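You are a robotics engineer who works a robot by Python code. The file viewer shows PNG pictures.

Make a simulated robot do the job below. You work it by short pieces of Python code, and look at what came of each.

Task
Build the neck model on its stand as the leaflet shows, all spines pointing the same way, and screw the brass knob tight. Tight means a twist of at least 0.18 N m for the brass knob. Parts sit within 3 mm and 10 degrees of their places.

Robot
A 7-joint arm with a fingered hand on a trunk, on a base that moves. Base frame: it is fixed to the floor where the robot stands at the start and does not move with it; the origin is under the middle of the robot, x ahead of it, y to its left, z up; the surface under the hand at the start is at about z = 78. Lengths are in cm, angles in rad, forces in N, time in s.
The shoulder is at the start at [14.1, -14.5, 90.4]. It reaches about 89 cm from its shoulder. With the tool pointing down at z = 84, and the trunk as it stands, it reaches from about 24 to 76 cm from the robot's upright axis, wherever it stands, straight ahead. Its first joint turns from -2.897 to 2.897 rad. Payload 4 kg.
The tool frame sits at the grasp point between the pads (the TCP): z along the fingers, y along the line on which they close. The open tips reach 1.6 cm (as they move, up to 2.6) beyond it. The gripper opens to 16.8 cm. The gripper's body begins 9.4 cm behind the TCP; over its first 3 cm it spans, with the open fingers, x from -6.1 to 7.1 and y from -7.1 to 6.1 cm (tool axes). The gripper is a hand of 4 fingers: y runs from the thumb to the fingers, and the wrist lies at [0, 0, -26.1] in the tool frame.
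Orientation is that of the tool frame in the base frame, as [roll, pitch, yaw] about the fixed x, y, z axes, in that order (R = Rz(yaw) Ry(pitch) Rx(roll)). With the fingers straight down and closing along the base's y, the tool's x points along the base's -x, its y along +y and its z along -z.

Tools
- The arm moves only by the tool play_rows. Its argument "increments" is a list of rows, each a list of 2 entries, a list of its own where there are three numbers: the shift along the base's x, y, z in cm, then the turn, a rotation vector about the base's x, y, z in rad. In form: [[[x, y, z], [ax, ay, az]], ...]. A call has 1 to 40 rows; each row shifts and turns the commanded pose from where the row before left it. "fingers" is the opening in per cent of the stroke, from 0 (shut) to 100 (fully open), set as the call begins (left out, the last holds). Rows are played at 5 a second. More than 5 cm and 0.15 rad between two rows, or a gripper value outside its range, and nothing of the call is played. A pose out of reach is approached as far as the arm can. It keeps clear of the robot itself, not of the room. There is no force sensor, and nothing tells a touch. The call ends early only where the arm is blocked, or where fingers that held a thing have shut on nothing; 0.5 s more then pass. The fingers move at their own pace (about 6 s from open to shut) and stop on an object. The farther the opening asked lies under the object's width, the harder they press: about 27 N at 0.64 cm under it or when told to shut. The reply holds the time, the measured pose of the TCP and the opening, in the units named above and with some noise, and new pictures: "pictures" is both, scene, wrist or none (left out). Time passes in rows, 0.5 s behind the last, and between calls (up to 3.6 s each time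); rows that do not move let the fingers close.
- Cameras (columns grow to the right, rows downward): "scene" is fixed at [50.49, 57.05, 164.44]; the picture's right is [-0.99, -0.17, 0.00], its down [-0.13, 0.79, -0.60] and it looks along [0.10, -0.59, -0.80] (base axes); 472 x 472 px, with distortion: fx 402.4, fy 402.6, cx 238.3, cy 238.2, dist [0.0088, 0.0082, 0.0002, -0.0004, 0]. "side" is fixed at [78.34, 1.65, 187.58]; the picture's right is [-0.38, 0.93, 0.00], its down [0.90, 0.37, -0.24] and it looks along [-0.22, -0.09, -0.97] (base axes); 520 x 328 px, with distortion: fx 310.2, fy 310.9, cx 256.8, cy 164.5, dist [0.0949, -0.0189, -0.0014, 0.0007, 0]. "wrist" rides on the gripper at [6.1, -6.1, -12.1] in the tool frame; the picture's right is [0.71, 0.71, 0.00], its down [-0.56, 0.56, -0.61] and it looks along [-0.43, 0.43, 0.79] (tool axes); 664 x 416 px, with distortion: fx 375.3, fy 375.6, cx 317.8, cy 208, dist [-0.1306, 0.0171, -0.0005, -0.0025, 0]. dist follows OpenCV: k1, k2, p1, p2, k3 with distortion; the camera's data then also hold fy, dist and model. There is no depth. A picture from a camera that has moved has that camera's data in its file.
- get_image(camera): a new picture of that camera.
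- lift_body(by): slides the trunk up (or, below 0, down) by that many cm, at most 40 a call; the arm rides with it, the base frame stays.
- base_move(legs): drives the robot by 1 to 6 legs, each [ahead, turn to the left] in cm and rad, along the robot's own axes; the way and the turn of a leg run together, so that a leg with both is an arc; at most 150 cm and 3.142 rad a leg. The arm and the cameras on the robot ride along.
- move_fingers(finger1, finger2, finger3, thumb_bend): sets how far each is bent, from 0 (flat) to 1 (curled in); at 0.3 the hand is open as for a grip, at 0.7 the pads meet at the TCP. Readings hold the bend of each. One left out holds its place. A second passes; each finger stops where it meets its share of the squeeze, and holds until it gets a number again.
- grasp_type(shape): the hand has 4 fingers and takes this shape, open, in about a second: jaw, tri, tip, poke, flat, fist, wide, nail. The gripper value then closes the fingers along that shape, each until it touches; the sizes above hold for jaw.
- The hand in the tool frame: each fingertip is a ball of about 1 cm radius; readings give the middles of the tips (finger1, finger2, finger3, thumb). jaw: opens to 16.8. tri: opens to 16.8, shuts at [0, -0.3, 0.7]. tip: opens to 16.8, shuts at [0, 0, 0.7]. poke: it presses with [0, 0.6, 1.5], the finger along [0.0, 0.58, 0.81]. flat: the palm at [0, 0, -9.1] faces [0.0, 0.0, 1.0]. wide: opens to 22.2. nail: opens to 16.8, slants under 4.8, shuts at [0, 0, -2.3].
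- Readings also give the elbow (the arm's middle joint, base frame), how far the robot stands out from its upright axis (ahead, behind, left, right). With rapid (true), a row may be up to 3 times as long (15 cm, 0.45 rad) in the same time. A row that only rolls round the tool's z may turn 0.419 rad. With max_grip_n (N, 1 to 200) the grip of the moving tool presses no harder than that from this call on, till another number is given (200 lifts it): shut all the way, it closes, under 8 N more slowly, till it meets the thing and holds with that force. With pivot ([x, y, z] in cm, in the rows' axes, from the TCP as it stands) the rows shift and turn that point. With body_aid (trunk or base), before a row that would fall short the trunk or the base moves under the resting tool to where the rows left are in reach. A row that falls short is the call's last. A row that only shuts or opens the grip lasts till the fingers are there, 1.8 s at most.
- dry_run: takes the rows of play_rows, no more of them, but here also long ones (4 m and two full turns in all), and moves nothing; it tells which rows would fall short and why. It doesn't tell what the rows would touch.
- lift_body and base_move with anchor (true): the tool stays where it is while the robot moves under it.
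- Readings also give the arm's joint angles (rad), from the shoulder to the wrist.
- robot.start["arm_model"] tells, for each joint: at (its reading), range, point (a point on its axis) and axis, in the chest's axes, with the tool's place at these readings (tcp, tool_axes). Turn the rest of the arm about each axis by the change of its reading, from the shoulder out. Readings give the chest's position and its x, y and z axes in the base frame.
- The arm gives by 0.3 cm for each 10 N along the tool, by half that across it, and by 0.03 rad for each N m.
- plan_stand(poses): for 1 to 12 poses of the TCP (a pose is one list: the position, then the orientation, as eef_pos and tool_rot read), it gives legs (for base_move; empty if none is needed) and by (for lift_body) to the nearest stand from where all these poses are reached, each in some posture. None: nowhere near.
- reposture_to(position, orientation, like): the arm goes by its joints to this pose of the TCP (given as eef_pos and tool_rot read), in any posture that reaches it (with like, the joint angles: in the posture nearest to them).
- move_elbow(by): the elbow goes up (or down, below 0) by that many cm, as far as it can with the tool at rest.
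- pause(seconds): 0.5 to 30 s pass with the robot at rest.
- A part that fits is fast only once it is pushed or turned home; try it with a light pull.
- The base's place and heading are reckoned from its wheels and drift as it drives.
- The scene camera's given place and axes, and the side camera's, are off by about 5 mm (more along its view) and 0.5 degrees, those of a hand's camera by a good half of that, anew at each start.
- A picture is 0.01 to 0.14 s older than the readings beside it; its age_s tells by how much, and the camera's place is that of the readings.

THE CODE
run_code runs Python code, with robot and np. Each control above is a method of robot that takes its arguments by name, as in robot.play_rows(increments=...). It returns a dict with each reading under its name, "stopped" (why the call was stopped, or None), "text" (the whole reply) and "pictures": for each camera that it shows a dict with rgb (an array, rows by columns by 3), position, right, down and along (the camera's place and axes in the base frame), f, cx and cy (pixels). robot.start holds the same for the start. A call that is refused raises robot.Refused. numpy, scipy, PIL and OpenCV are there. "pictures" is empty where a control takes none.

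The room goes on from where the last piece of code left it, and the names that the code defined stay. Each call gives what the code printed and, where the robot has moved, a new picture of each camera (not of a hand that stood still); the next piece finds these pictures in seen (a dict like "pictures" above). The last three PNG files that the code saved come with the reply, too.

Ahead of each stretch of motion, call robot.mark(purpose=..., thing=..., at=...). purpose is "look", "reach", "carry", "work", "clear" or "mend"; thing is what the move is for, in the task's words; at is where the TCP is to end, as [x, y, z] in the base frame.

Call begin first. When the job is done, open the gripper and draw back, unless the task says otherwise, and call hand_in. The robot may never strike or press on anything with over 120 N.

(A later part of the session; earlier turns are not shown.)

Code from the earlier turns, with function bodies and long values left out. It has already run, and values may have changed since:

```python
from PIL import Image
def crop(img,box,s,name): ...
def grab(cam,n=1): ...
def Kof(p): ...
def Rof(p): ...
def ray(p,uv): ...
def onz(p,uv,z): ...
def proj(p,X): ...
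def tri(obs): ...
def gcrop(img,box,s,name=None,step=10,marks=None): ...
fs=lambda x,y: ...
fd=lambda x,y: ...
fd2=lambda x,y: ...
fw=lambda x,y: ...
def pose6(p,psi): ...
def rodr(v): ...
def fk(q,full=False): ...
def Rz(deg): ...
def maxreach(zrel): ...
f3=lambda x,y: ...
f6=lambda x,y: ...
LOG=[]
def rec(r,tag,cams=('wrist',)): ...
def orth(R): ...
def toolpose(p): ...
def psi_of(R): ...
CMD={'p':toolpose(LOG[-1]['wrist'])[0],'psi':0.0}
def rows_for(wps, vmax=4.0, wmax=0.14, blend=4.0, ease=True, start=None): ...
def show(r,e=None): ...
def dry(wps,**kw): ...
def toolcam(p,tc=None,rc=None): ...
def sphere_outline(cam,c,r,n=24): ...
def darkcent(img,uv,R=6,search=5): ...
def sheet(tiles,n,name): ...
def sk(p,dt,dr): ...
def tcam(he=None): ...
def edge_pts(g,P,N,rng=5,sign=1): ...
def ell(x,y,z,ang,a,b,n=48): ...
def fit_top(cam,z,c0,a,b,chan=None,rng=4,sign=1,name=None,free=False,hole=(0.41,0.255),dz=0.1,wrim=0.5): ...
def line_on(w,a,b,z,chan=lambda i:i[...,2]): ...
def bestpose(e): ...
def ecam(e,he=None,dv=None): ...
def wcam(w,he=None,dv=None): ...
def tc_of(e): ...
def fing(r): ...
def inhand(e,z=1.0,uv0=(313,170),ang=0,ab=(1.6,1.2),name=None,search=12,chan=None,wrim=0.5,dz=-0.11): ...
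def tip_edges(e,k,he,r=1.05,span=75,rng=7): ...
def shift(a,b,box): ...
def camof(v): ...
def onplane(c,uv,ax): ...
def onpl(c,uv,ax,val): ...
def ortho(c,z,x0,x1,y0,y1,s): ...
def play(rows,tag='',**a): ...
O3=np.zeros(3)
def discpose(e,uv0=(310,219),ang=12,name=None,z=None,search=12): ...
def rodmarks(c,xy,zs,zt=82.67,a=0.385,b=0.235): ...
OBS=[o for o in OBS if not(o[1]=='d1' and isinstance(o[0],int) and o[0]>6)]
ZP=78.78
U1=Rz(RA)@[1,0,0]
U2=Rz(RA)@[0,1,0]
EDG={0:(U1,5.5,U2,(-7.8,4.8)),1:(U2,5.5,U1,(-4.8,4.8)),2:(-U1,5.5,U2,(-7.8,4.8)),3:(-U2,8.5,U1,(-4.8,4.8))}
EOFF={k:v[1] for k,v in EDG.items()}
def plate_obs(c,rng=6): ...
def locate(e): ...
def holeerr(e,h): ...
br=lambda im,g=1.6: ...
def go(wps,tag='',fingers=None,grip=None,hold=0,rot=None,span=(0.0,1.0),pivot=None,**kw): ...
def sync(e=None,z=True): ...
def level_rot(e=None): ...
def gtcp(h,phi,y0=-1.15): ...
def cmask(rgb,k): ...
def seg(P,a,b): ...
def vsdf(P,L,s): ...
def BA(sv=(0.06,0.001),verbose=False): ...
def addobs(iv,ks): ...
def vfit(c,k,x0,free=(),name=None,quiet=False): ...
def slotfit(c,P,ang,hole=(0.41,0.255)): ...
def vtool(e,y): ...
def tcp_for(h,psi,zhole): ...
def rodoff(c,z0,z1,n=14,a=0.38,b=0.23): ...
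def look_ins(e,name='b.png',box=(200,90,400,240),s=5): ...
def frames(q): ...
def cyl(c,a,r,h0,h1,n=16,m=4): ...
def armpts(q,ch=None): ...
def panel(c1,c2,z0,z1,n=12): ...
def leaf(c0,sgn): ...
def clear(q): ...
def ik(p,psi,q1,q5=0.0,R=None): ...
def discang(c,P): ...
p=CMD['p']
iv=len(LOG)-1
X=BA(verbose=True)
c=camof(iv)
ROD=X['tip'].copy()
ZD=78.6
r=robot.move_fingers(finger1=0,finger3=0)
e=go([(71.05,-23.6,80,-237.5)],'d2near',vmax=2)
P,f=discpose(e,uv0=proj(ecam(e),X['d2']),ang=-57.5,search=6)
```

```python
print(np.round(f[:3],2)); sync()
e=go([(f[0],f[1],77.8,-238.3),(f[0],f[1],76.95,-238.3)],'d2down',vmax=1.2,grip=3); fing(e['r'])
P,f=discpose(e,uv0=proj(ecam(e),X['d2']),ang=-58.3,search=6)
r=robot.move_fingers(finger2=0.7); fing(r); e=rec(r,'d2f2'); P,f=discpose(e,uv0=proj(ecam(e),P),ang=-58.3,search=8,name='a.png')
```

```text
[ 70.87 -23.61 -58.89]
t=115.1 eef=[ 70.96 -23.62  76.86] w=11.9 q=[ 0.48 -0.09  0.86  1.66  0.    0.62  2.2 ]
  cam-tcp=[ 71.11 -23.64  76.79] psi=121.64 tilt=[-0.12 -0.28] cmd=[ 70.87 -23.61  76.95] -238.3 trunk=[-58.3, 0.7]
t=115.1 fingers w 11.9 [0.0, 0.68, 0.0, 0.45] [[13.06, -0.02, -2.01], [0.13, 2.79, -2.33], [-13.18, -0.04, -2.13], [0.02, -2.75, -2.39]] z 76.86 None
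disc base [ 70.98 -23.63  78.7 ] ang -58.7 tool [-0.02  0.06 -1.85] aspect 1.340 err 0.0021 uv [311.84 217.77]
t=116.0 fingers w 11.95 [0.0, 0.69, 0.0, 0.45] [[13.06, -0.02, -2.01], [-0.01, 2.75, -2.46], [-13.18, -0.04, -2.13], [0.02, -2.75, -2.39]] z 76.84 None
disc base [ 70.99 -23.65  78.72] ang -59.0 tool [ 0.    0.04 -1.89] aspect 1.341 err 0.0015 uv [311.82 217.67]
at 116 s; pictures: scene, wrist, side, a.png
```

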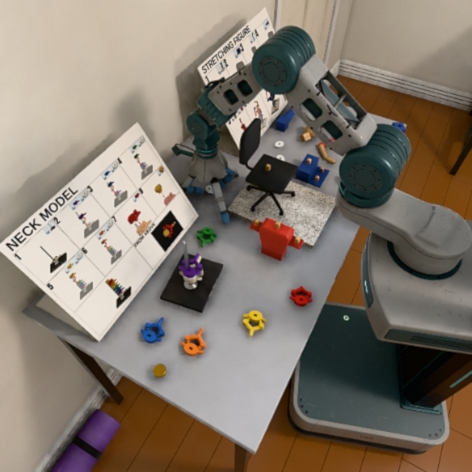

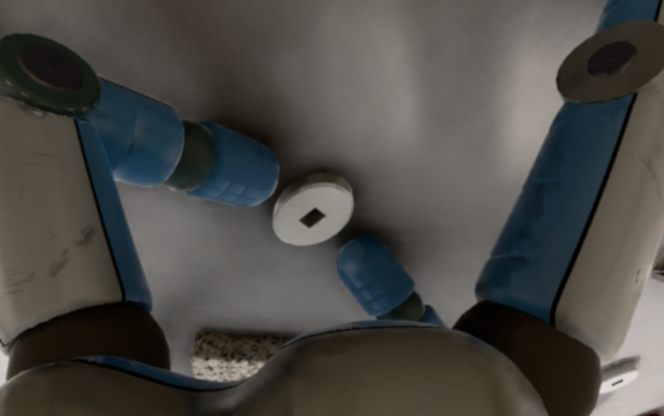

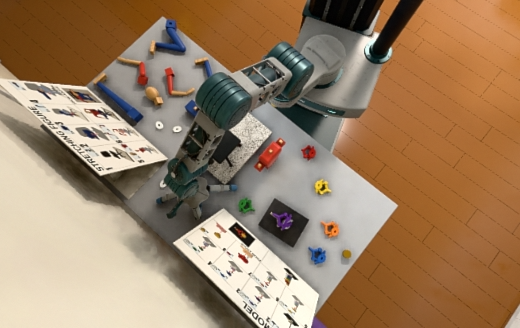

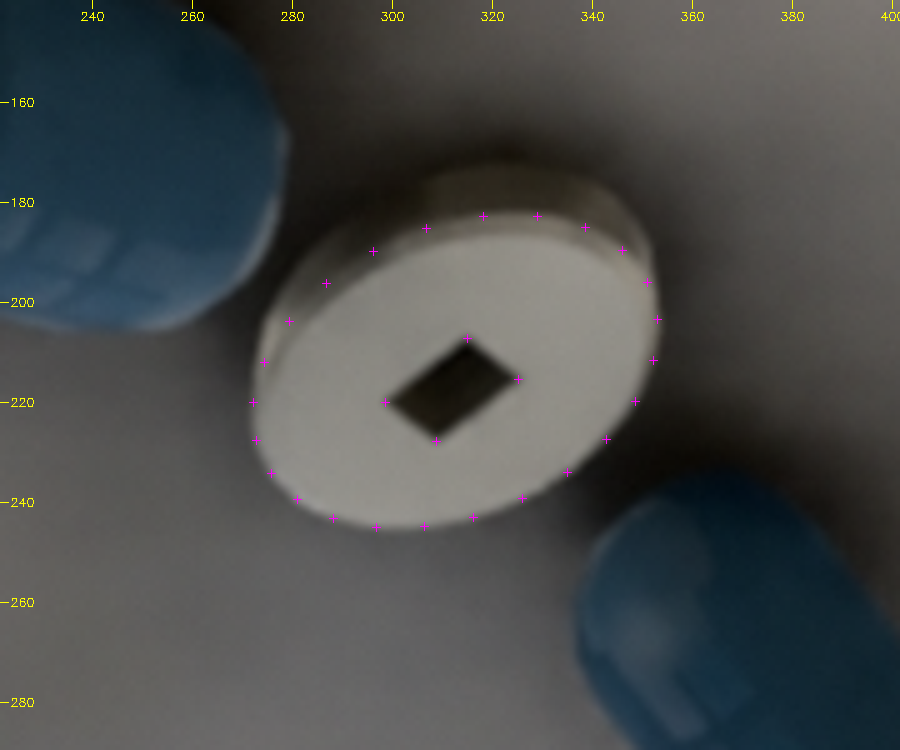

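```python
sync()
e=go([(*CMD['p'][:2],76.25,CMD['psi'])],'d2touch',fingers=21,grip=10,vmax=0.4); fing(e['r'])
P,f=discpose(e,uv0=(311,220),ang=-58.3,search=8,name='a.png')
```

```text
t=117.3 eef=[ 70.97 -23.64  76.88] w=3.6 q=[ 0.48 -0.08  0.86  1.66  0.    0.62  2.2 ]
  cam-tcp=[ 71.01 -23.53  76.87] psi=121.52 tilt=[-0.03 -0.2 ] cmd=[ 71.02 -23.63  76.25] -238.5 trunk=[-58.3, 0.7]
t=117.3 nail w 3.6 [0.0, 0.68, 0.0, 0.45] [[12.97, -0.02, -1.78], [-0.01, 2.75, -2.46], [-13.01, -0.04, -1.89], [0.07, -2.71, -2.44]] z 76.88 None
disc base [ 71.01 -23.6   78.74] ang -59.2 tool [-0.01  0.04 -1.88] aspect 1.341 err 0.0014 uv [311.58 217.63]
at 117 s; pictures: scene, wrist, side, a.png
```

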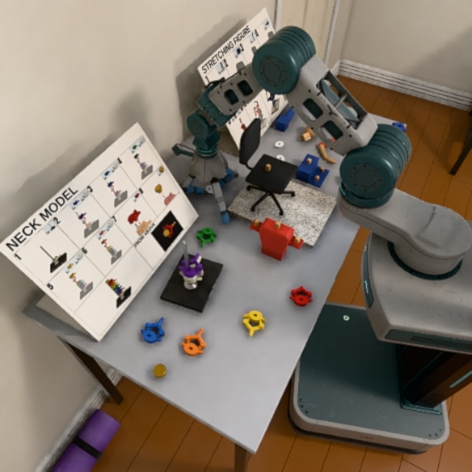

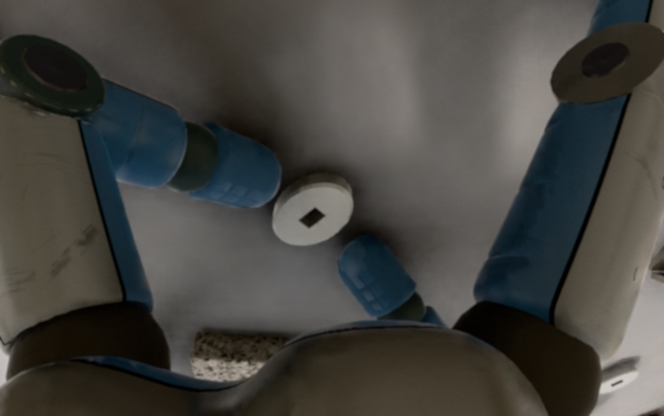

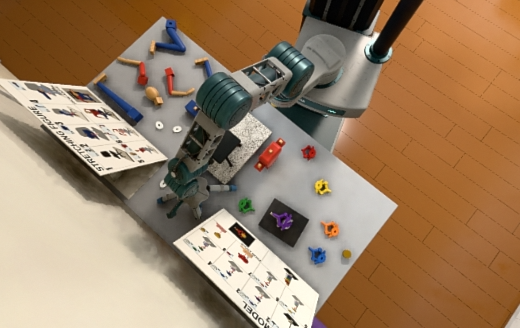

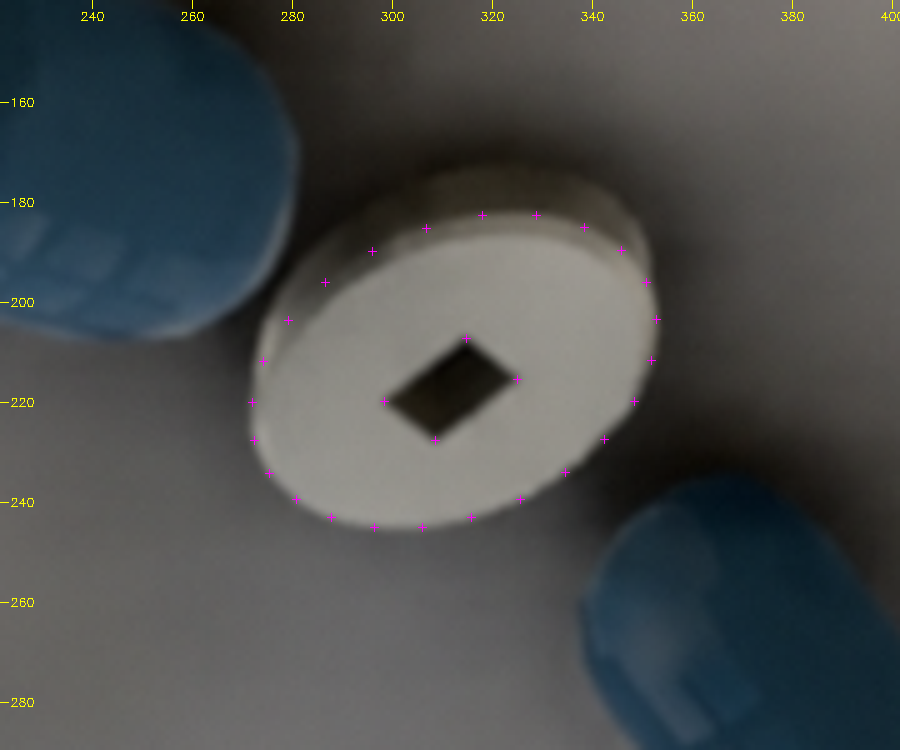

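```python
e=go([(*CMD['p'][:2],76.2,CMD['psi'])],'d2touch2',grip=3,hold=1); fing(e['r'])
P,f=discpose(e,uv0=(311,220),ang=-58.3,search=8)
```

```text
t=118.2 eef=[ 71.09 -23.67  76.85] w=3.6 q=[ 0.48 -0.08  0.86  1.66  0.    0.61  2.2 ]
  cam-tcp=[ 71.07 -23.53  76.87] psi=121.55 tilt=[ 0.21 -0.38] cmd=[ 71.02 -23.63  76.2 ] -238.5 trunk=[-58.3, 0.7]
t=118.2 nail w 3.6 [0.0, 0.68, 0.0, 0.45] [[12.76, -0.06, -1.66], [-0.01, 2.75, -2.46], [-12.94, 0.04, -1.77], [0.07, -2.71, -2.44]] z 76.85 None
disc base [ 71.06 -23.6   78.69] ang -58.7 tool [-0.05  0.03 -1.82] aspect 1.346 err 0.0017 uv [310.71 217.01]
at 118 s; pictures: scene, wrist, side
```

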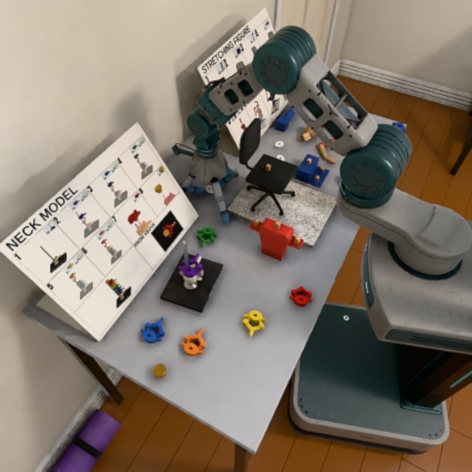

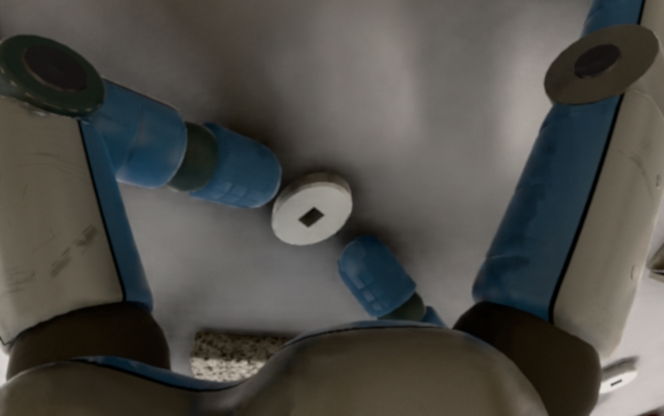

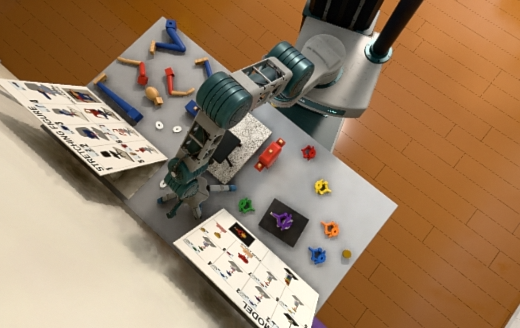

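```python
r=robot.move_fingers(finger1=0,finger3=0); fing(r); e=rec(r,'flat'); show(r,e)
P,f=discpose(e,uv0=(311,220),ang=-58.3,search=8)
```

```text
t=119.1 fingers w 11.99 [0.0, 0.69, 0.0, 0.45] [[13.2, 0.05, -2.23], [-0.01, 2.75, -2.46], [-13.07, 0.03, -1.97], [0.07, -2.71, -2.44]] z 76.64 None
t=119.1 eef=[ 71.05 -23.5   76.64] w=11.99 q=[ 0.48 -0.08  0.87  1.66 -0.    0.62  2.2 ]
  cam-tcp=[ 70.98 -23.57  76.62] psi=121.61 tilt=[-0.23  0.12] cmd=[ 71.02 -23.63  76.2 ] -238.5 trunk=[-58.3, 0.7]
disc base [ 71.04 -23.63  78.75] ang -58.8 tool [ 0.04  0.03 -2.11] aspect 1.338 err 0.0016 uv [312.41 220.86]
at 119 s; pictures: scene, wrist, side
```

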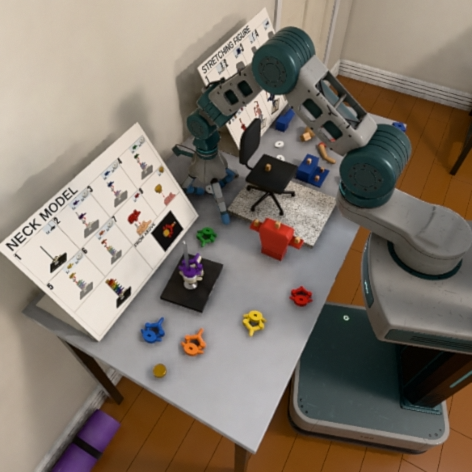

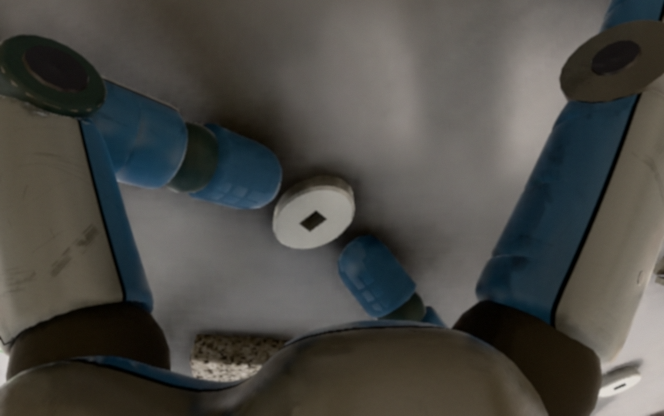

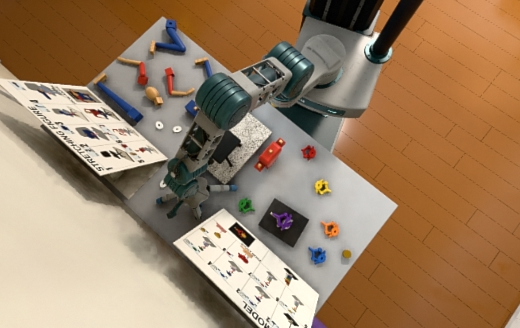

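```python
r=robot.move_fingers(finger2=0.7,thumb_bend=0.7); fing(r)
for i in range(2):
    r=robot.pause(seconds=0.8); fing(r)
e=rec(r,'d2pinch'); show(r,e); P,f=discpose(e,uv0=(311,220),ang=-58.3,search=12,name='a.png')
```

```text
t=120.0 fingers w 12.01 [0.0, 0.7, 0.0, 0.45] [[13.2, 0.05, -2.23], [-0.05, 2.64, -2.34], [-13.07, 0.03, -1.97], [0.08, -2.6, -2.41]] z 76.65 None
t=120.8 fingers w 11.99 [0.0, 0.7, 0.0, 0.45] [[13.2, 0.05, -2.23], [-0.05, 2.64, -2.34], [-13.07, 0.03, -1.97], [0.08, -2.6, -2.41]] z 76.65 None
t=121.6 fingers w 11.99 [0.0, 0.7, 0.0, 0.45] [[13.2, 0.05, -2.23], [-0.05, 2.64, -2.34], [-13.07, 0.03, -1.97], [0.08, -2.6, -2.41]] z 76.65 None
t=121.6 eef=[ 71.06 -23.5   76.65] w=11.99 q=[ 0.48 -0.08  0.87  1.66 -0.    0.62  2.2 ]
  cam-tcp=[ 70.99 -23.58  76.62] psi=121.62 tilt=[-0.17  0.08] cmd=[ 71.02 -23.63  76.2 ] -238.5 trunk=[-58.3, 0.7]
disc base [ 71.04 -23.6   78.74] ang -58.5 tool [ 0.04  0.03 -2.11] aspect 1.340 err 0.0013 uv [312.45 220.99]
at 122 s; pictures: scene, wrist, side, a.png
```

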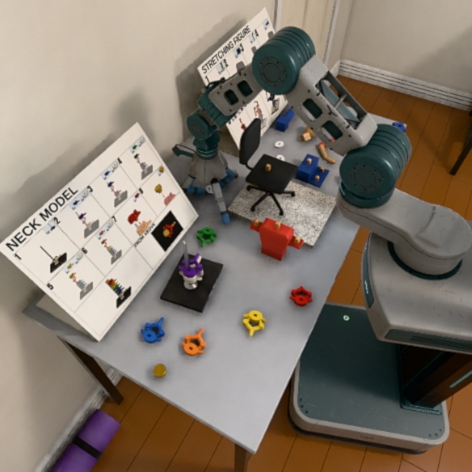

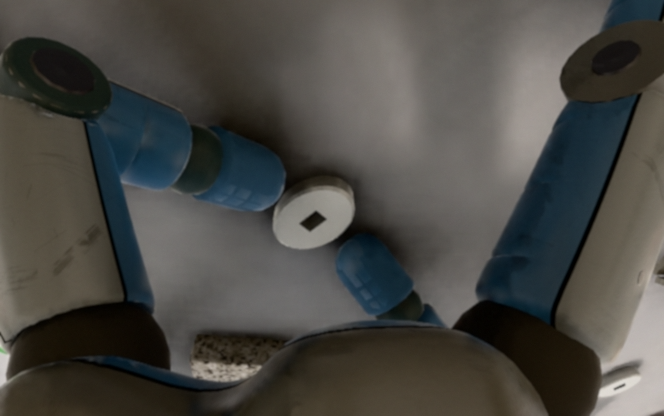

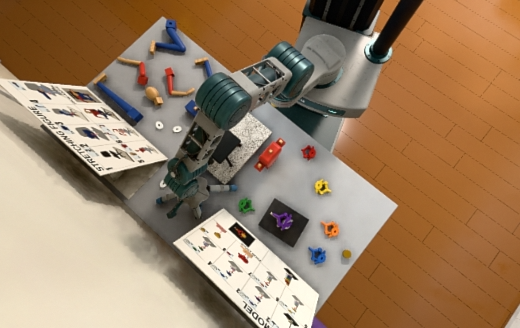

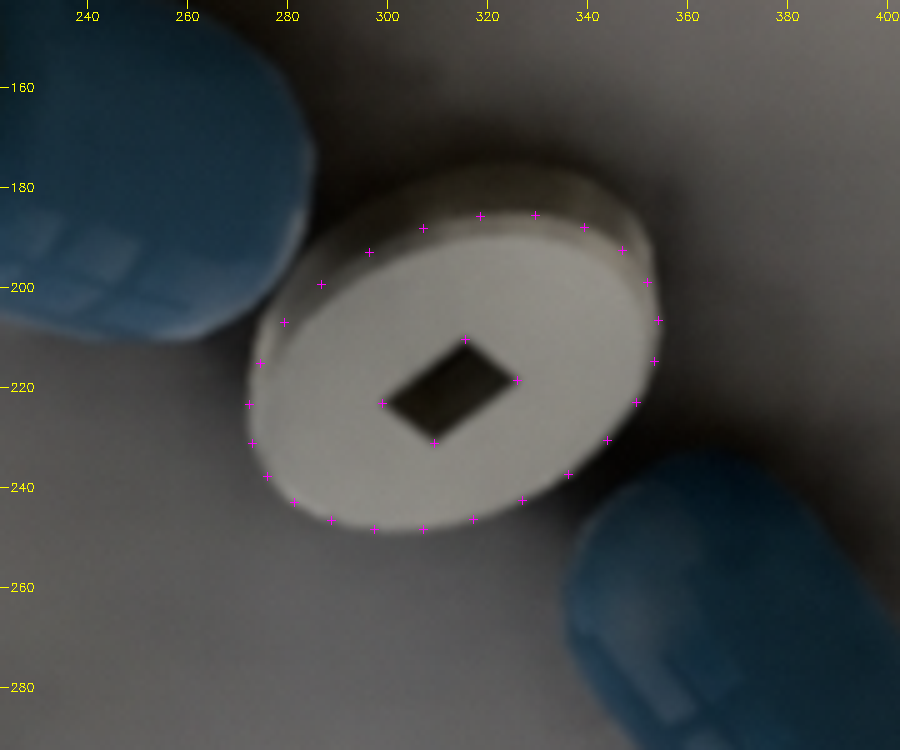

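```python
e=play([([0,0,-0.25],O3),([0,0,-0.25],O3)]+[(O3,O3)]*3,'d2grip',fingers=0,max_grip_n=3); fing(e['r'])
P,f=discpose(e,uv0=(311,222),ang=-58.3,search=12,name='a.png')
```

```text
t=122.7 eef=[ 71.15 -23.55  76.71] w=2.2 q=[ 0.48 -0.08  0.87  1.66  0.    0.61  2.2 ]
  cam-tcp=[ 71.12 -23.76  76.64] psi=121.67 tilt=[ 0.1  -0.01] cmd=[ 71.02 -23.63  75.7 ] -238.5 trunk=[-58.3, 0.7]
t=122.7 nail w 2.2 [0.0, 0.73, 0.0, 0.5] [[13.12, -0.02, -1.94], [0.0, 2.09, -2.38], [-13.18, 0.04, -2.09], [0.06, -2.06, -2.42]] z 76.71 None
disc base [ 71.09 -23.67  78.8 ] ang -58.6 tool [-0.03  0.03 -2.17] aspect 1.348 err 0.0024 uv [310.96 223.15]
at 123 s; pictures: scene, wrist, side, a.png
```

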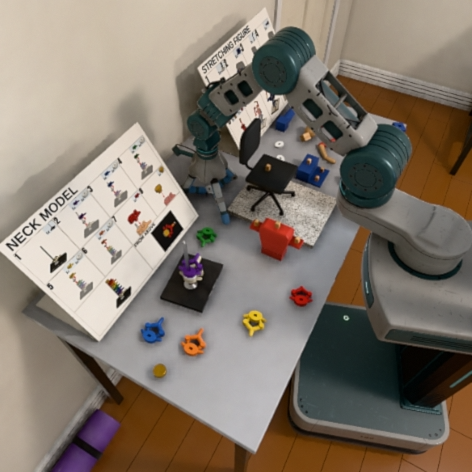

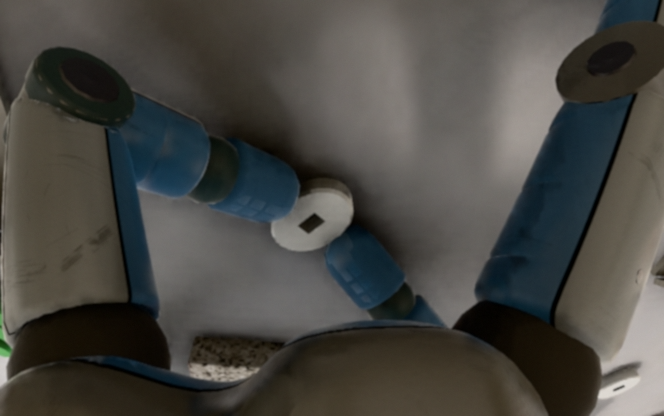

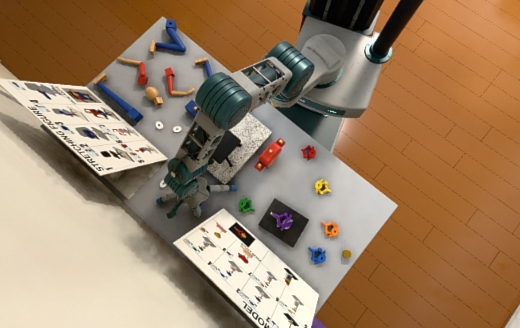

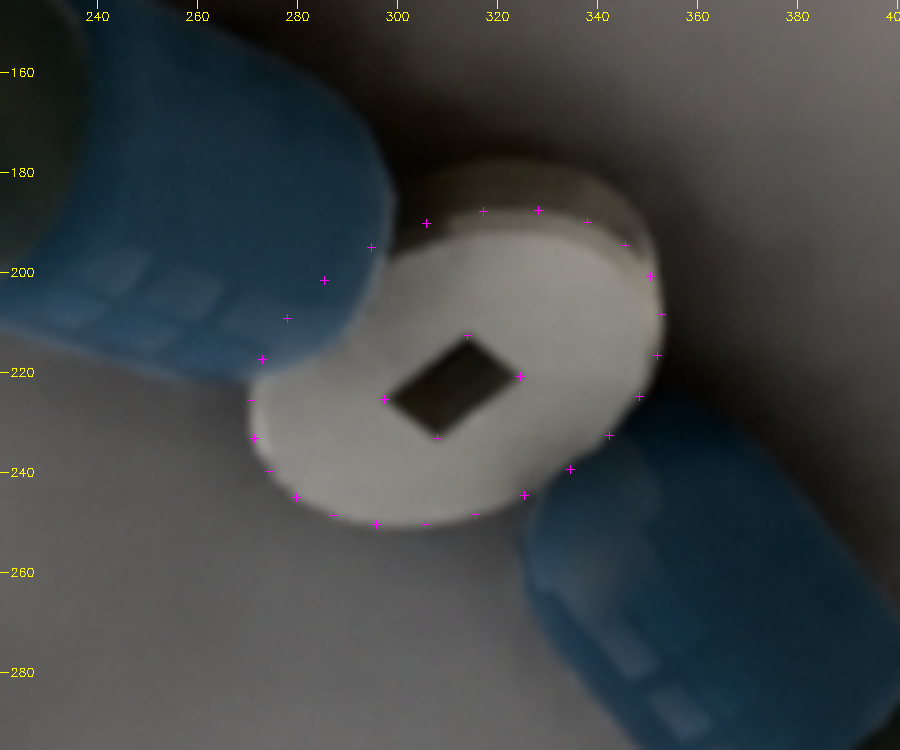

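```python
e=play([([0,0,0.2],O3)]*9,'d2lift'); fing(e['r']); P,f=discpose(e,uv0=(311,222),z=bestpose(e)[0][2]+2.1,ang=-58.3,search=12,name='a.png')
```

```text
t=124.9 eef=[ 70.93 -23.54  77.64] w=2.1 q=[ 0.47 -0.08  0.84  1.67  0.    0.63  2.2 ]
  cam-tcp=[ 71.14 -23.59  77.6 ] psi=121.67 tilt=[ 0.03 -0.16] cmd=[ 71.02 -23.63  77.5 ] -238.5 trunk=[-58.3, 0.7]
t=124.9 nail w 2.1 [0.06, 0.73, 0.06, 0.5] [[12.26, -0.01, -1.14], [0.02, 1.99, -2.23], [-12.4, -0.03, -1.17], [0.0, -1.95, -2.4]] z 77.64 None
disc base [ 70.94 -23.58  79.67] ang -58.7 tool [-0.06  0.09 -2.04] aspect 1.383 err 0.0020 uv [311.5  222.16]
at 125 s; pictures: scene, wrist, side, a.png
```

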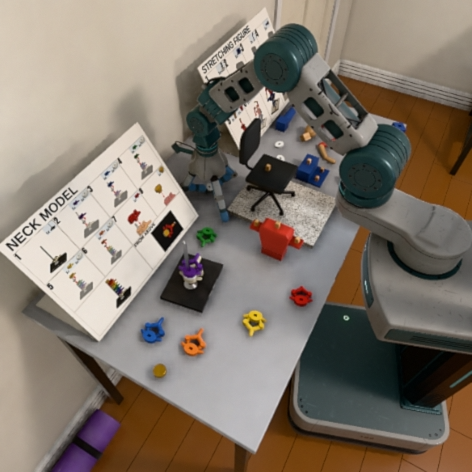

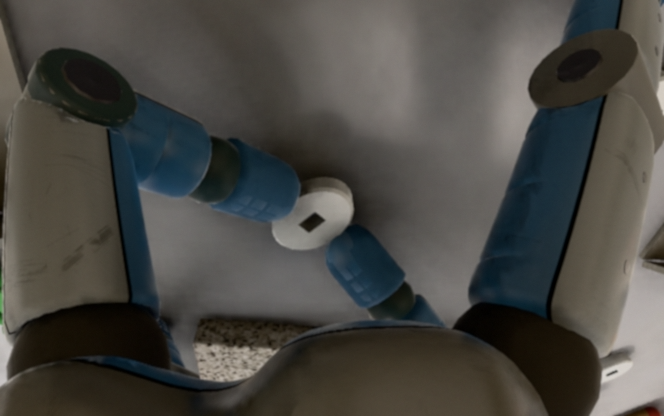

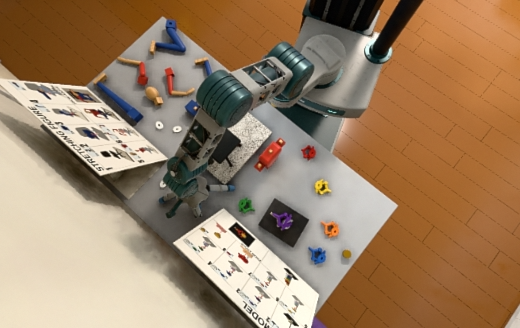

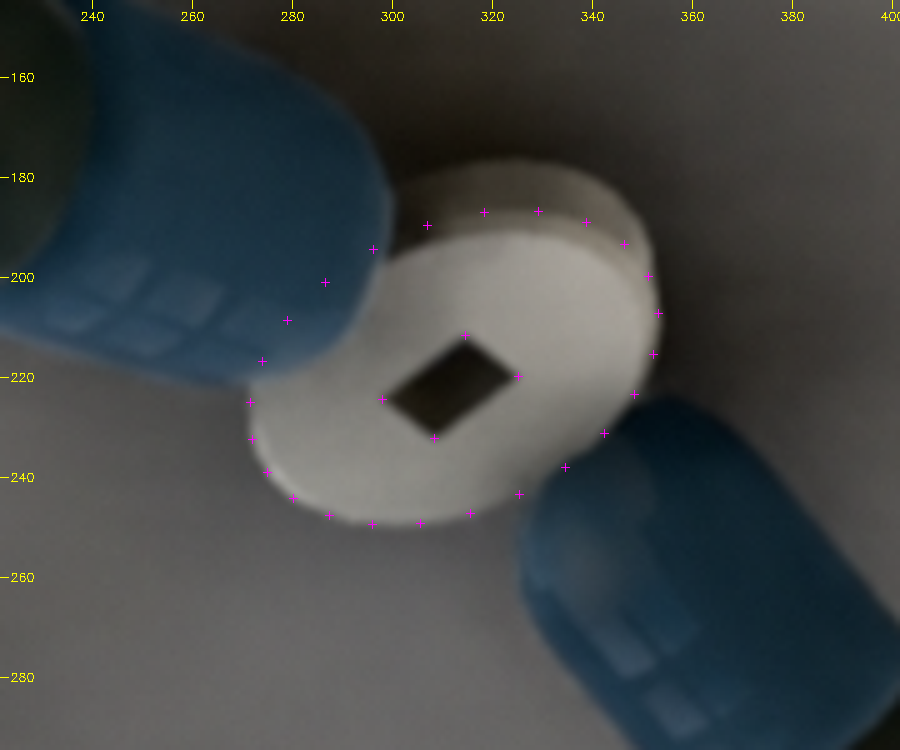

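```python
robot.mark(purpose='carry',thing='second white disc',at=[69.1,9.0,89.2])
e=go([(*CMD['p'][:2],80.5,CMD['psi'])],'d2lift2',vmax=0.8); fing(e['r']); P,f=discpose(e,uv0=(311,222),z=bestpose(e)[0][2]+2.05,ang=-58.3,search=12)
if abs(proj(ecam(e),P)[1]-222)<3 and abs(P[2]-bestpose(e)[0][2]-2.05)<0.5:
    sync(); p=CMD['p']
    e=go([(p[0],p[1],102,CMD['psi']),(69.8,-5,101.5,-215),(ROD[0],ROD[1],98.7,-190.2)],'d2hover',vmax=2.8); fing(e['r'])
    P,f=discpose(e,uv0=(311,222),z=bestpose(e)[0][2]+2.05,ang=-10.4,name='a.png')
    c=ecam(e); o=plate_obs(c,7); print({k:(len(Q),np.round(np.median((onz(c,Q,ZP)-ROD)@EDG[k][0]),3)) for k,Q in o.items()})
    gcrop(br(e['wrist']['rgb'],1.3),(285,110,340,165),16,'b.png',step=5,marks=np.vstack([rodmarks(c,ROD[:2],95.5),proj(c,ROD)]))
```

```text
t=126.5 eef=[ 71.09 -23.62  80.44] w=2.04 q=[ 0.52 -0.14  0.77  1.68  0.    0.69  2.21]
  cam-tcp=[ 71.02 -23.62  80.4 ] psi=121.53 tilt=[-0.01 -0.11] cmd=[ 71.02 -23.63  80.5 ] -238.5 trunk=[-58.3, 0.7]
t=126.5 nail w 2.04 [0.16, 0.73, 0.16, 0.51] [[11.1, 0.02, -0.22], [0.02, 1.99, -2.23], [-11.2, -0.01, -0.36], [0.0, -1.95, -2.4]] z 80.44 None
disc base [ 70.81 -23.63  82.31] ang -60.0 tool [-0.16  0.2  -1.88] aspect 1.393 err 0.0033 uv [311.76 222.59]
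t=131.1 eef=[68.99  9.18 98.79] w=1.96 q=[ 0.15 -0.47  0.23  1.81  0.01  1.1   2.06]
  cam-tcp=[69.1   9.07 98.68] psi=169.89 tilt=[-0.09 -0.3 ] cmd=[69.1  9.  98.7] -190.2 trunk=[-58.3, 0.7]
t=131.1 nail w 1.96 [0.16, 0.73, 0.16, 0.51] [[11.1, 0.02, -0.22], [0.04, 2.01, -2.41], [-11.15, -0.04, -0.29], [0.03, -1.85, -2.26]] z 98.79 None
disc base [ 69.02   9.12 100.83] ang -8.8 tool [-0.02  0.   -2.08] aspect 1.354 err 0.0028 uv [310.5  220.96]
{2: (24, np.float64(5.61)), 3: (25, np.float64(8.222))}
at 131 s; pictures: scene, wrist, side, a.png, b.png
```

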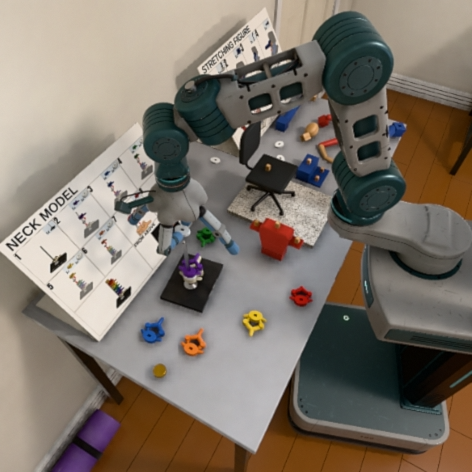

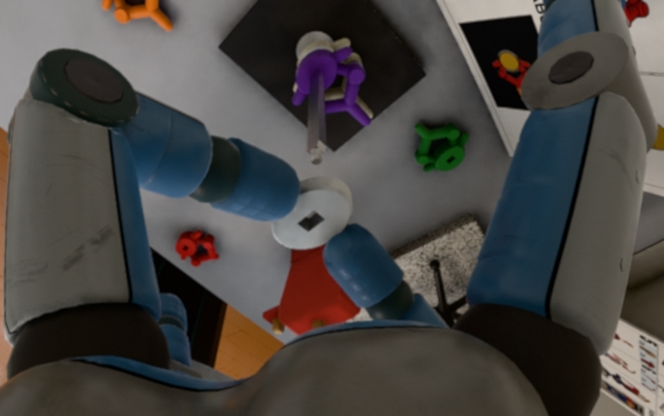

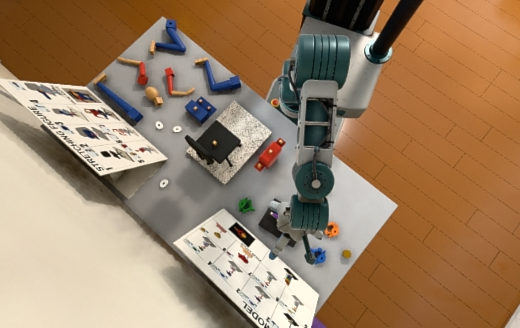

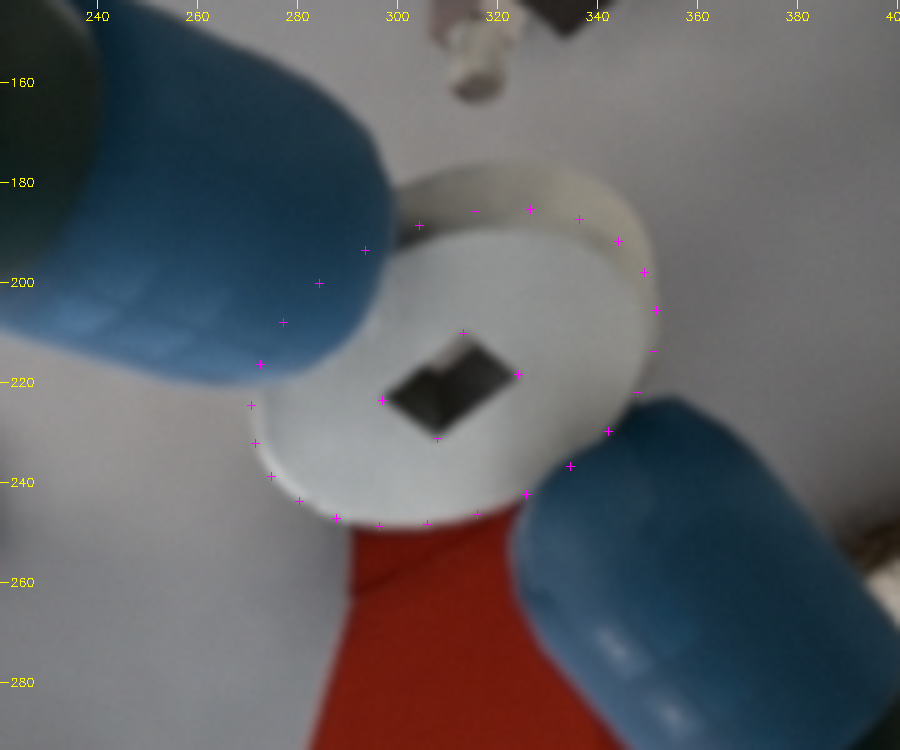

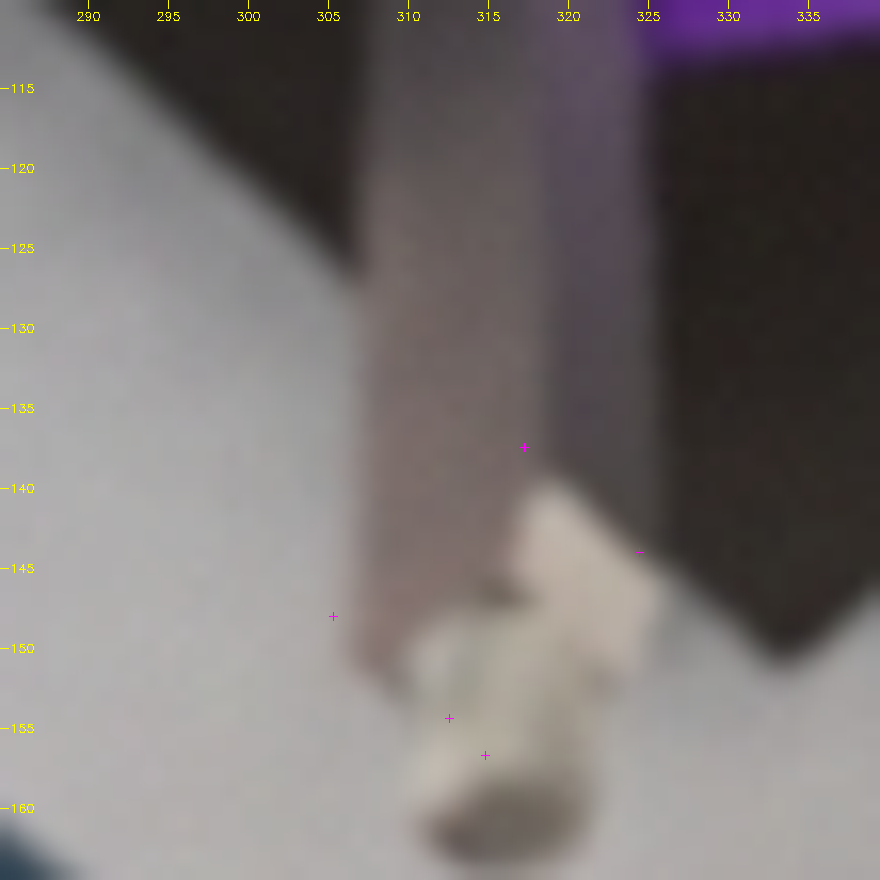

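```python
iv=len(LOG)-1; IV2=iv; addobs(iv,['green','red'])
OBS+=[(iv,'sh',np.array([316.05,148.15]),0.3),(46,'sh',np.array([322.75,133.35]),0.3),(8,'sh',np.array([316.4,110.3]),0.6),(iv,'tip',np.array([315.8,159.0]),0.5)]
X=BA(verbose=True); ROD=np.r_[(X['tip'][:2]+X['sh'][:2])/2,X['tip'][2]]; print(ROD)
for zp in(78.78,79.0):
  for v in(1,2,3,8,46,59,60,iv):
    c=camof(v); o=plate_obs(c,6); print(zp,v,{k:np.round(np.median((onz(c,Q,zp)-ROD)@EDG[k][0]),3) for k,Q in o.items() if len(Q)>10})
```

```text
green [450.30242511 159.23300047] [449.81078046 158.74325829]
red [184.99366636 247.73623455] [184.28890734 247.19995885]
he [-0.0606  0.3376  0.0671 -0.0024  0.0005 -0.0025] +- [0.0346 0.0361 0.0696 0.001  0.001  0.0014]
blue [75.13 23.69 79.32] [0.05 0.05 0.09]
d1 [51.36 35.77 78.61] [0.04 0.05 0.09]
d2 [ 71.05 -23.61  78.62] [0.05 0.05 0.09]
d3 [ 71.8  -36.18  78.62] [0.1  0.12 0.1 ]
d4 [ 51.76 -40.48  78.62] [0.09 0.08 0.09]
d5 [ 52.83 -47.24  78.62] [0.12 0.14 0.1 ]
green [68.32 -7.71 79.31] [0.04 0.04 0.09]
orange [65.27 25.09 79.31] [0.04 0.04 0.09]
purple [56.08  5.32 79.32] [0.03 0.03 0.09]
red [42.06  8.98 79.32] [0.04 0.05 0.09]
sh [69.06  8.96 95.52] [0.03 0.03 0.08]
t1 [69.07  8.97 82.69] [0.04 0.03 0.11]
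tip [69.07  8.97 96.51] [0.03 0.03 0.08]
yellow [52.33 14.86 79.32] [0.04 0.04 0.09]
0 [ 0.001  -0.022  -0.0622 -0.0003  0.0002 -0.    ]
1 [-0.0062  0.0235  0.0443  0.0005 -0.0002 -0.    ]
2 [-0.0217  0.0158  0.0172  0.0001  0.0003  0.0005]
3 [-0.0196 -0.0359 -0.0291 -0.0004  0.0002 -0.0001]
4 [-0.0284 -0.0216  0.0238 -0.0002 -0.0001  0.0001]
5 [ 0.0221  0.0346  0.0249  0.     -0.      0.    ]
6 [-0.0167 -0.0267 -0.0198 -0.      0.      0.    ]
8 [ 0.0231 -0.0239 -0.0135 -0.0004 -0.0002 -0.    ]
46 [-0.0242 -0.0348  0.008   0.0001 -0.0001 -0.0001]
54 [ 0.0483 -0.004   0.0548 -0.0003 -0.0004 -0.0004]
59 [ 0.024   0.0141 -0.0064  0.0001 -0.0001  0.0002]
60 [ 0.0118  0.0294 -0.0259  0.0004 -0.      0.0001]
67 [-0.0151  0.0103 -0.0059  0.0001  0.      0.    ]
80 [ 0.0058  0.0419 -0.0114  0.0001  0.     -0.0002]
rms 0.16405713513816944 [(8, 'sh', array([-0.08,  1.07]))]
[69.06168373  8.96330854 96.50621366]
78.78 1 {0: np.float64(5.654), 1: np.float64(6.165)}
78.78 2 {0: np.float64(5.621), 1: np.float64(6.152)}
78.78 3 {0: np.float64(5.663), 1: np.float64(6.121)}
78.78 8 {0: np.float64(5.61), 1: np.float64(6.06)}
78.78 46 {0: np.float64(5.616), 1: np.float64(6.058)}
78.78 59 {1: np.float64(5.999), 3: np.float64(8.072)}
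78.78 60 {1: np.float64(6.021), 3: np.float64(8.069)}
78.78 80 {2: np.float64(5.585), 3: np.float64(8.123)}
79.0 1 {0: np.float64(5.492), 1: np.float64(5.993)}
79.0 2 {0: np.float64(5.515), 1: np.float64(5.991)}
79.0 3 {0: np.float64(5.521), 1: np.float64(6.004)}
79.0 8 {0: np.float64(5.54), 1: np.float64(5.986)}
79.0 46 {0: np.float64(5.529), 1: np.float64(5.977)}
79.0 59 {1: np.float64(5.952), 3: np.float64(8.027)}
79.0 60 {1: np.float64(5.971), 3: np.float64(8.023)}
79.0 80 {2: np.float64(5.505), 3: np.float64(8.026)}
at 131 s; pictures: none, as the robot has not moved
```

```python
ZP=79.0; EOFF.update({0:5.52,1:5.98,2:5.51,3:8.025}); ZD=78.62; ZV=79.32; X['d1'][2]=ZD
def locate(e):
    dv=np.zeros(6)
    for it in range(2):
        c=ecam(e,None,dv); o=plate_obs(c,5 if it==0 else 3); A=[];b=[]
        for k,Q in o.items():
            n=EDG[k][0]; w=min(1,len(Q)/15); A.append(w*n[:2]); b.append(w*(EOFF[k]-np.median((onz(c,Q,ZP)-ROD)@n)))
        A=np.vstack(A+[np.eye(2)*0.05]); dv[:2]+=np.linalg.lstsq(A,np.r_[b,0,0],rcond=None)[0]
    e['dv']=dv; p,R=bestpose(e); return p+dv[:3],R,{k:len(v) for k,v in o.items()}
def hole_at(uv,z):
    c=tcam(); d=ray(c,uv)[0]; return c['position']+d*((z-c['position'][2])/d[2])
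for e_,h in [(LOG[48],hole_at((310.07,222),-2.12)),(LOG[49],hole_at((310.07,222),-2.12)),(LOG[61],hole_at((347.9,182.2),0.38)),(LOG[62],hole_at((347.9,182.2),0.38))]: print(e_['tag'],end=' '); holeerr(e_,h)
HOLE=hole_at((310.5,220.96),-2.06); H=holeerr(LOG[IV2],HOLE)
t=CMD['p']+np.r_[ROD[:2]-H[:2],ROD[2]+1.25-H[2]]+0.05*U1
e=go([(*t,CMD['psi']-1.0)],'d2near',vmax=1.2); H=holeerr(e,HOLE); fing(e['r'])
P,f=discpose(e,uv0=(311,222),z=bestpose(e)[0][2]+2.05,ang=-10.4,name='a.png')
```

```text
d1stud hole [69.095  8.976 96.393] err long 0.030 short 0.018 dv [-0.052 -0.107] {0: 27, 1: 30}
d1sh hole [69.069  8.943 95.598] err long 0.011 short -0.019 dv [-0.077 -0.023] {0: 27, 1: 30, 3: 4}
Pstud hole [69.106  9.009 97.147] err long 0.035 short 0.052 dv [-0.001 -0.003] {1: 21, 3: 22}
Psh hole [69.098  8.999 95.496] err long 0.029 short 0.042 dv [0.002 0.01 ] {1: 20, 3: 21}
hole [ 69.01    9.171 100.807] err long -0.088 short 0.195 dv [0.006 0.049] {2: 24, 3: 25}
t=132.5 eef=[69.12  8.76 95.64] w=1.96 q=[ 0.15 -0.47  0.28  1.86  0.    1.01  2.08]
  cam-tcp=[69.24  8.89 95.58] psi=168.89 tilt=[-0.19 -0.28] cmd=[69.2   8.78 95.65] -191.2 trunk=[-58.3, 0.7]
hole [69.166  8.817 97.695] err long 0.129 short -0.125 dv [ 0.02  -0.005] {2: 25, 3: 25}
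t=132.5 nail w 1.96 [0.16, 0.73, 0.16, 0.51] [[11.1, 0.02, -0.22], [0.04, 2.01, -2.41], [-11.15, -0.04, -0.29], [0.03, -1.85, -2.26]] z 95.64 None
disc base [69.18  8.84 97.73] ang -10.6 tool [-0.01 -0.02 -2.1 ] aspect 1.357 err 0.0027 uv [310.59 220.96]
at 132 s; pictures: scene, wrist, side, a.png
```

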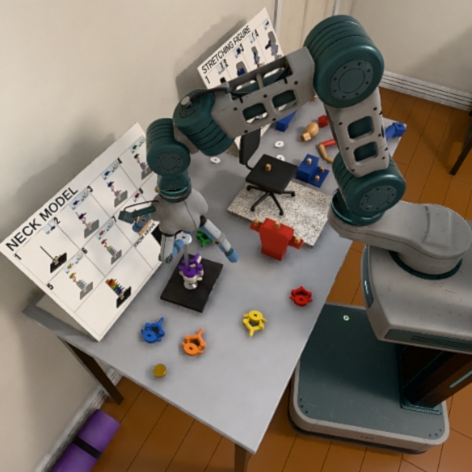

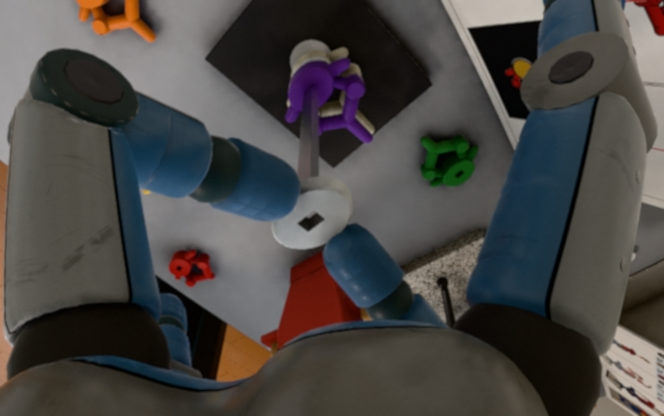

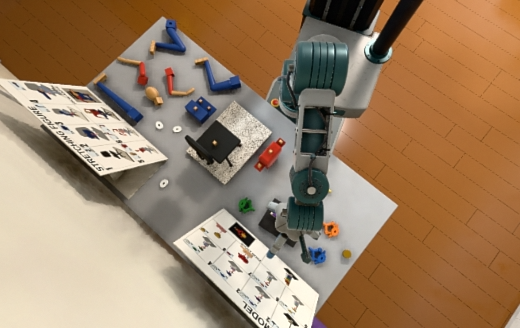

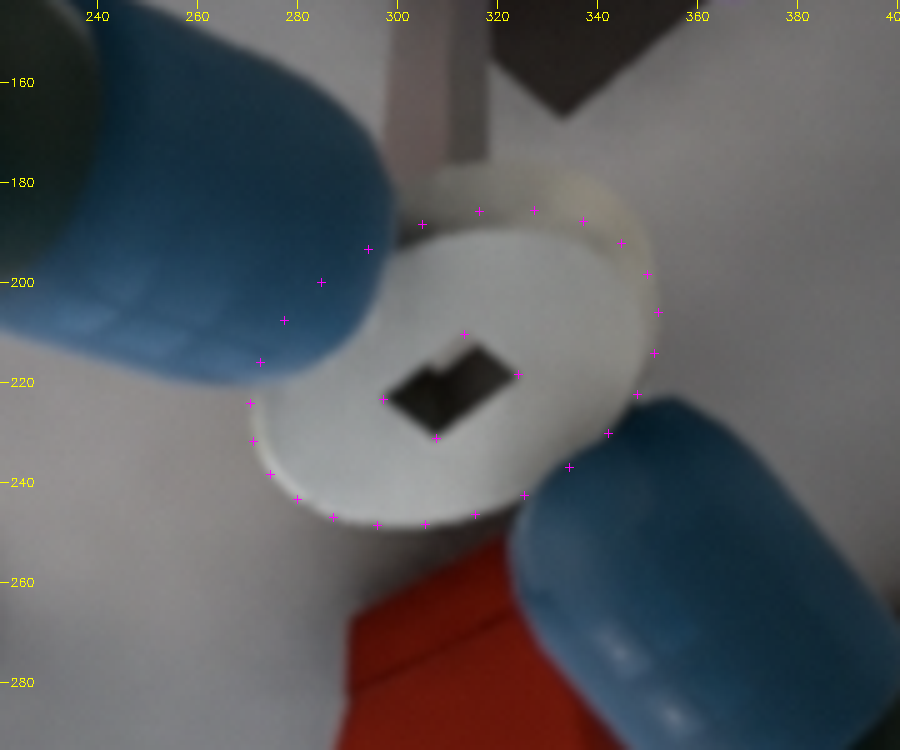

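```python
def trim(e,H,zb,gain=0.85,tl=0.07,ts=0.035,bias=(0,0),nmax=3):
    for i in range(nmax):
        d=H-ROD; el,es=d@U1-bias[0],d@U2-bias[1]
        if abs(el)<tl and abs(es)<ts: return e,H,True
        c_=-gain*(el*U1+es*U2); dz=-float(np.clip((H[2]-zb-ROD[2]-0.15)/2,0,0.3))
        e=play([([c_[0],c_[1],dz],O3)],'trim'); H=holeerr(e,HOLE)
    d=H-ROD; return e,H,abs(d@U1-bias[0])<tl*1.3 and abs(d@U2-bias[1])<ts*1.3
e,H,ok=trim(e,H,0.8)
if ok:
    n=5; dz=(ROD[2]-0.1-H[2])/n
    e=play([([0,0,dz],O3)]*n,'d2stud'); fing(e['r']); H=holeerr(e,HOLE)
look_ins(e,'a.png',(255,150,365,260),8)
```

```text
t=132.9 eef=[68.92  9.11 95.63] w=1.96 q=[ 0.15 -0.47  0.28  1.86  0.    1.    2.08]
  cam-tcp=[69.04  9.07 95.58] psi=168.86 tilt=[-0.1  -0.25] cmd=[69.11  8.9  95.53] -191.2 trunk=[-58.3, 0.7]
hole [69.05   9.041 97.645] err long -0.026 short 0.074 dv [ 0.094 -0.023] {2: 25, 3: 25}
t=133.3 eef=[69.11  9.02 95.54] w=1.96 q=[ 0.15 -0.47  0.28  1.87  0.    1.    2.08]
  cam-tcp=[69.1   8.92 95.4 ] psi=168.85 tilt=[-0.22 -0.17] cmd=[69.12  8.84 95.44] -191.2 trunk=[-58.3, 0.7]
hole [69.081  8.96  97.524] err long 0.019 short 0.000 dv [0.028 0.01 ] {2: 25, 3: 25}
t=134.6 eef=[68.97  8.92 94.37] w=2.09 q=[ 0.15 -0.47  0.3   1.88  0.    0.96  2.08]
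  cam-tcp=[69.02  8.91 94.39] psi=168.86 tilt=[-0.08 -0.21] cmd=[69.12  8.84 94.32] -191.2 trunk=[-58.3, 0.7]
t=134.6 nail w 2.09 [0.16, 0.73, 0.16, 0.5] [[11.1, 0.02, -0.22], [0.04, 2.01, -2.41], [-11.15, -0.04, -0.29], [0.04, -1.93, -2.41]] z 94.37 None
hole [69.027  8.917 96.447] err long -0.026 short -0.051 dv [0.049 0.004] {2: 24, 3: 25}
at 135 s; pictures: scene, wrist, side, a.png
```

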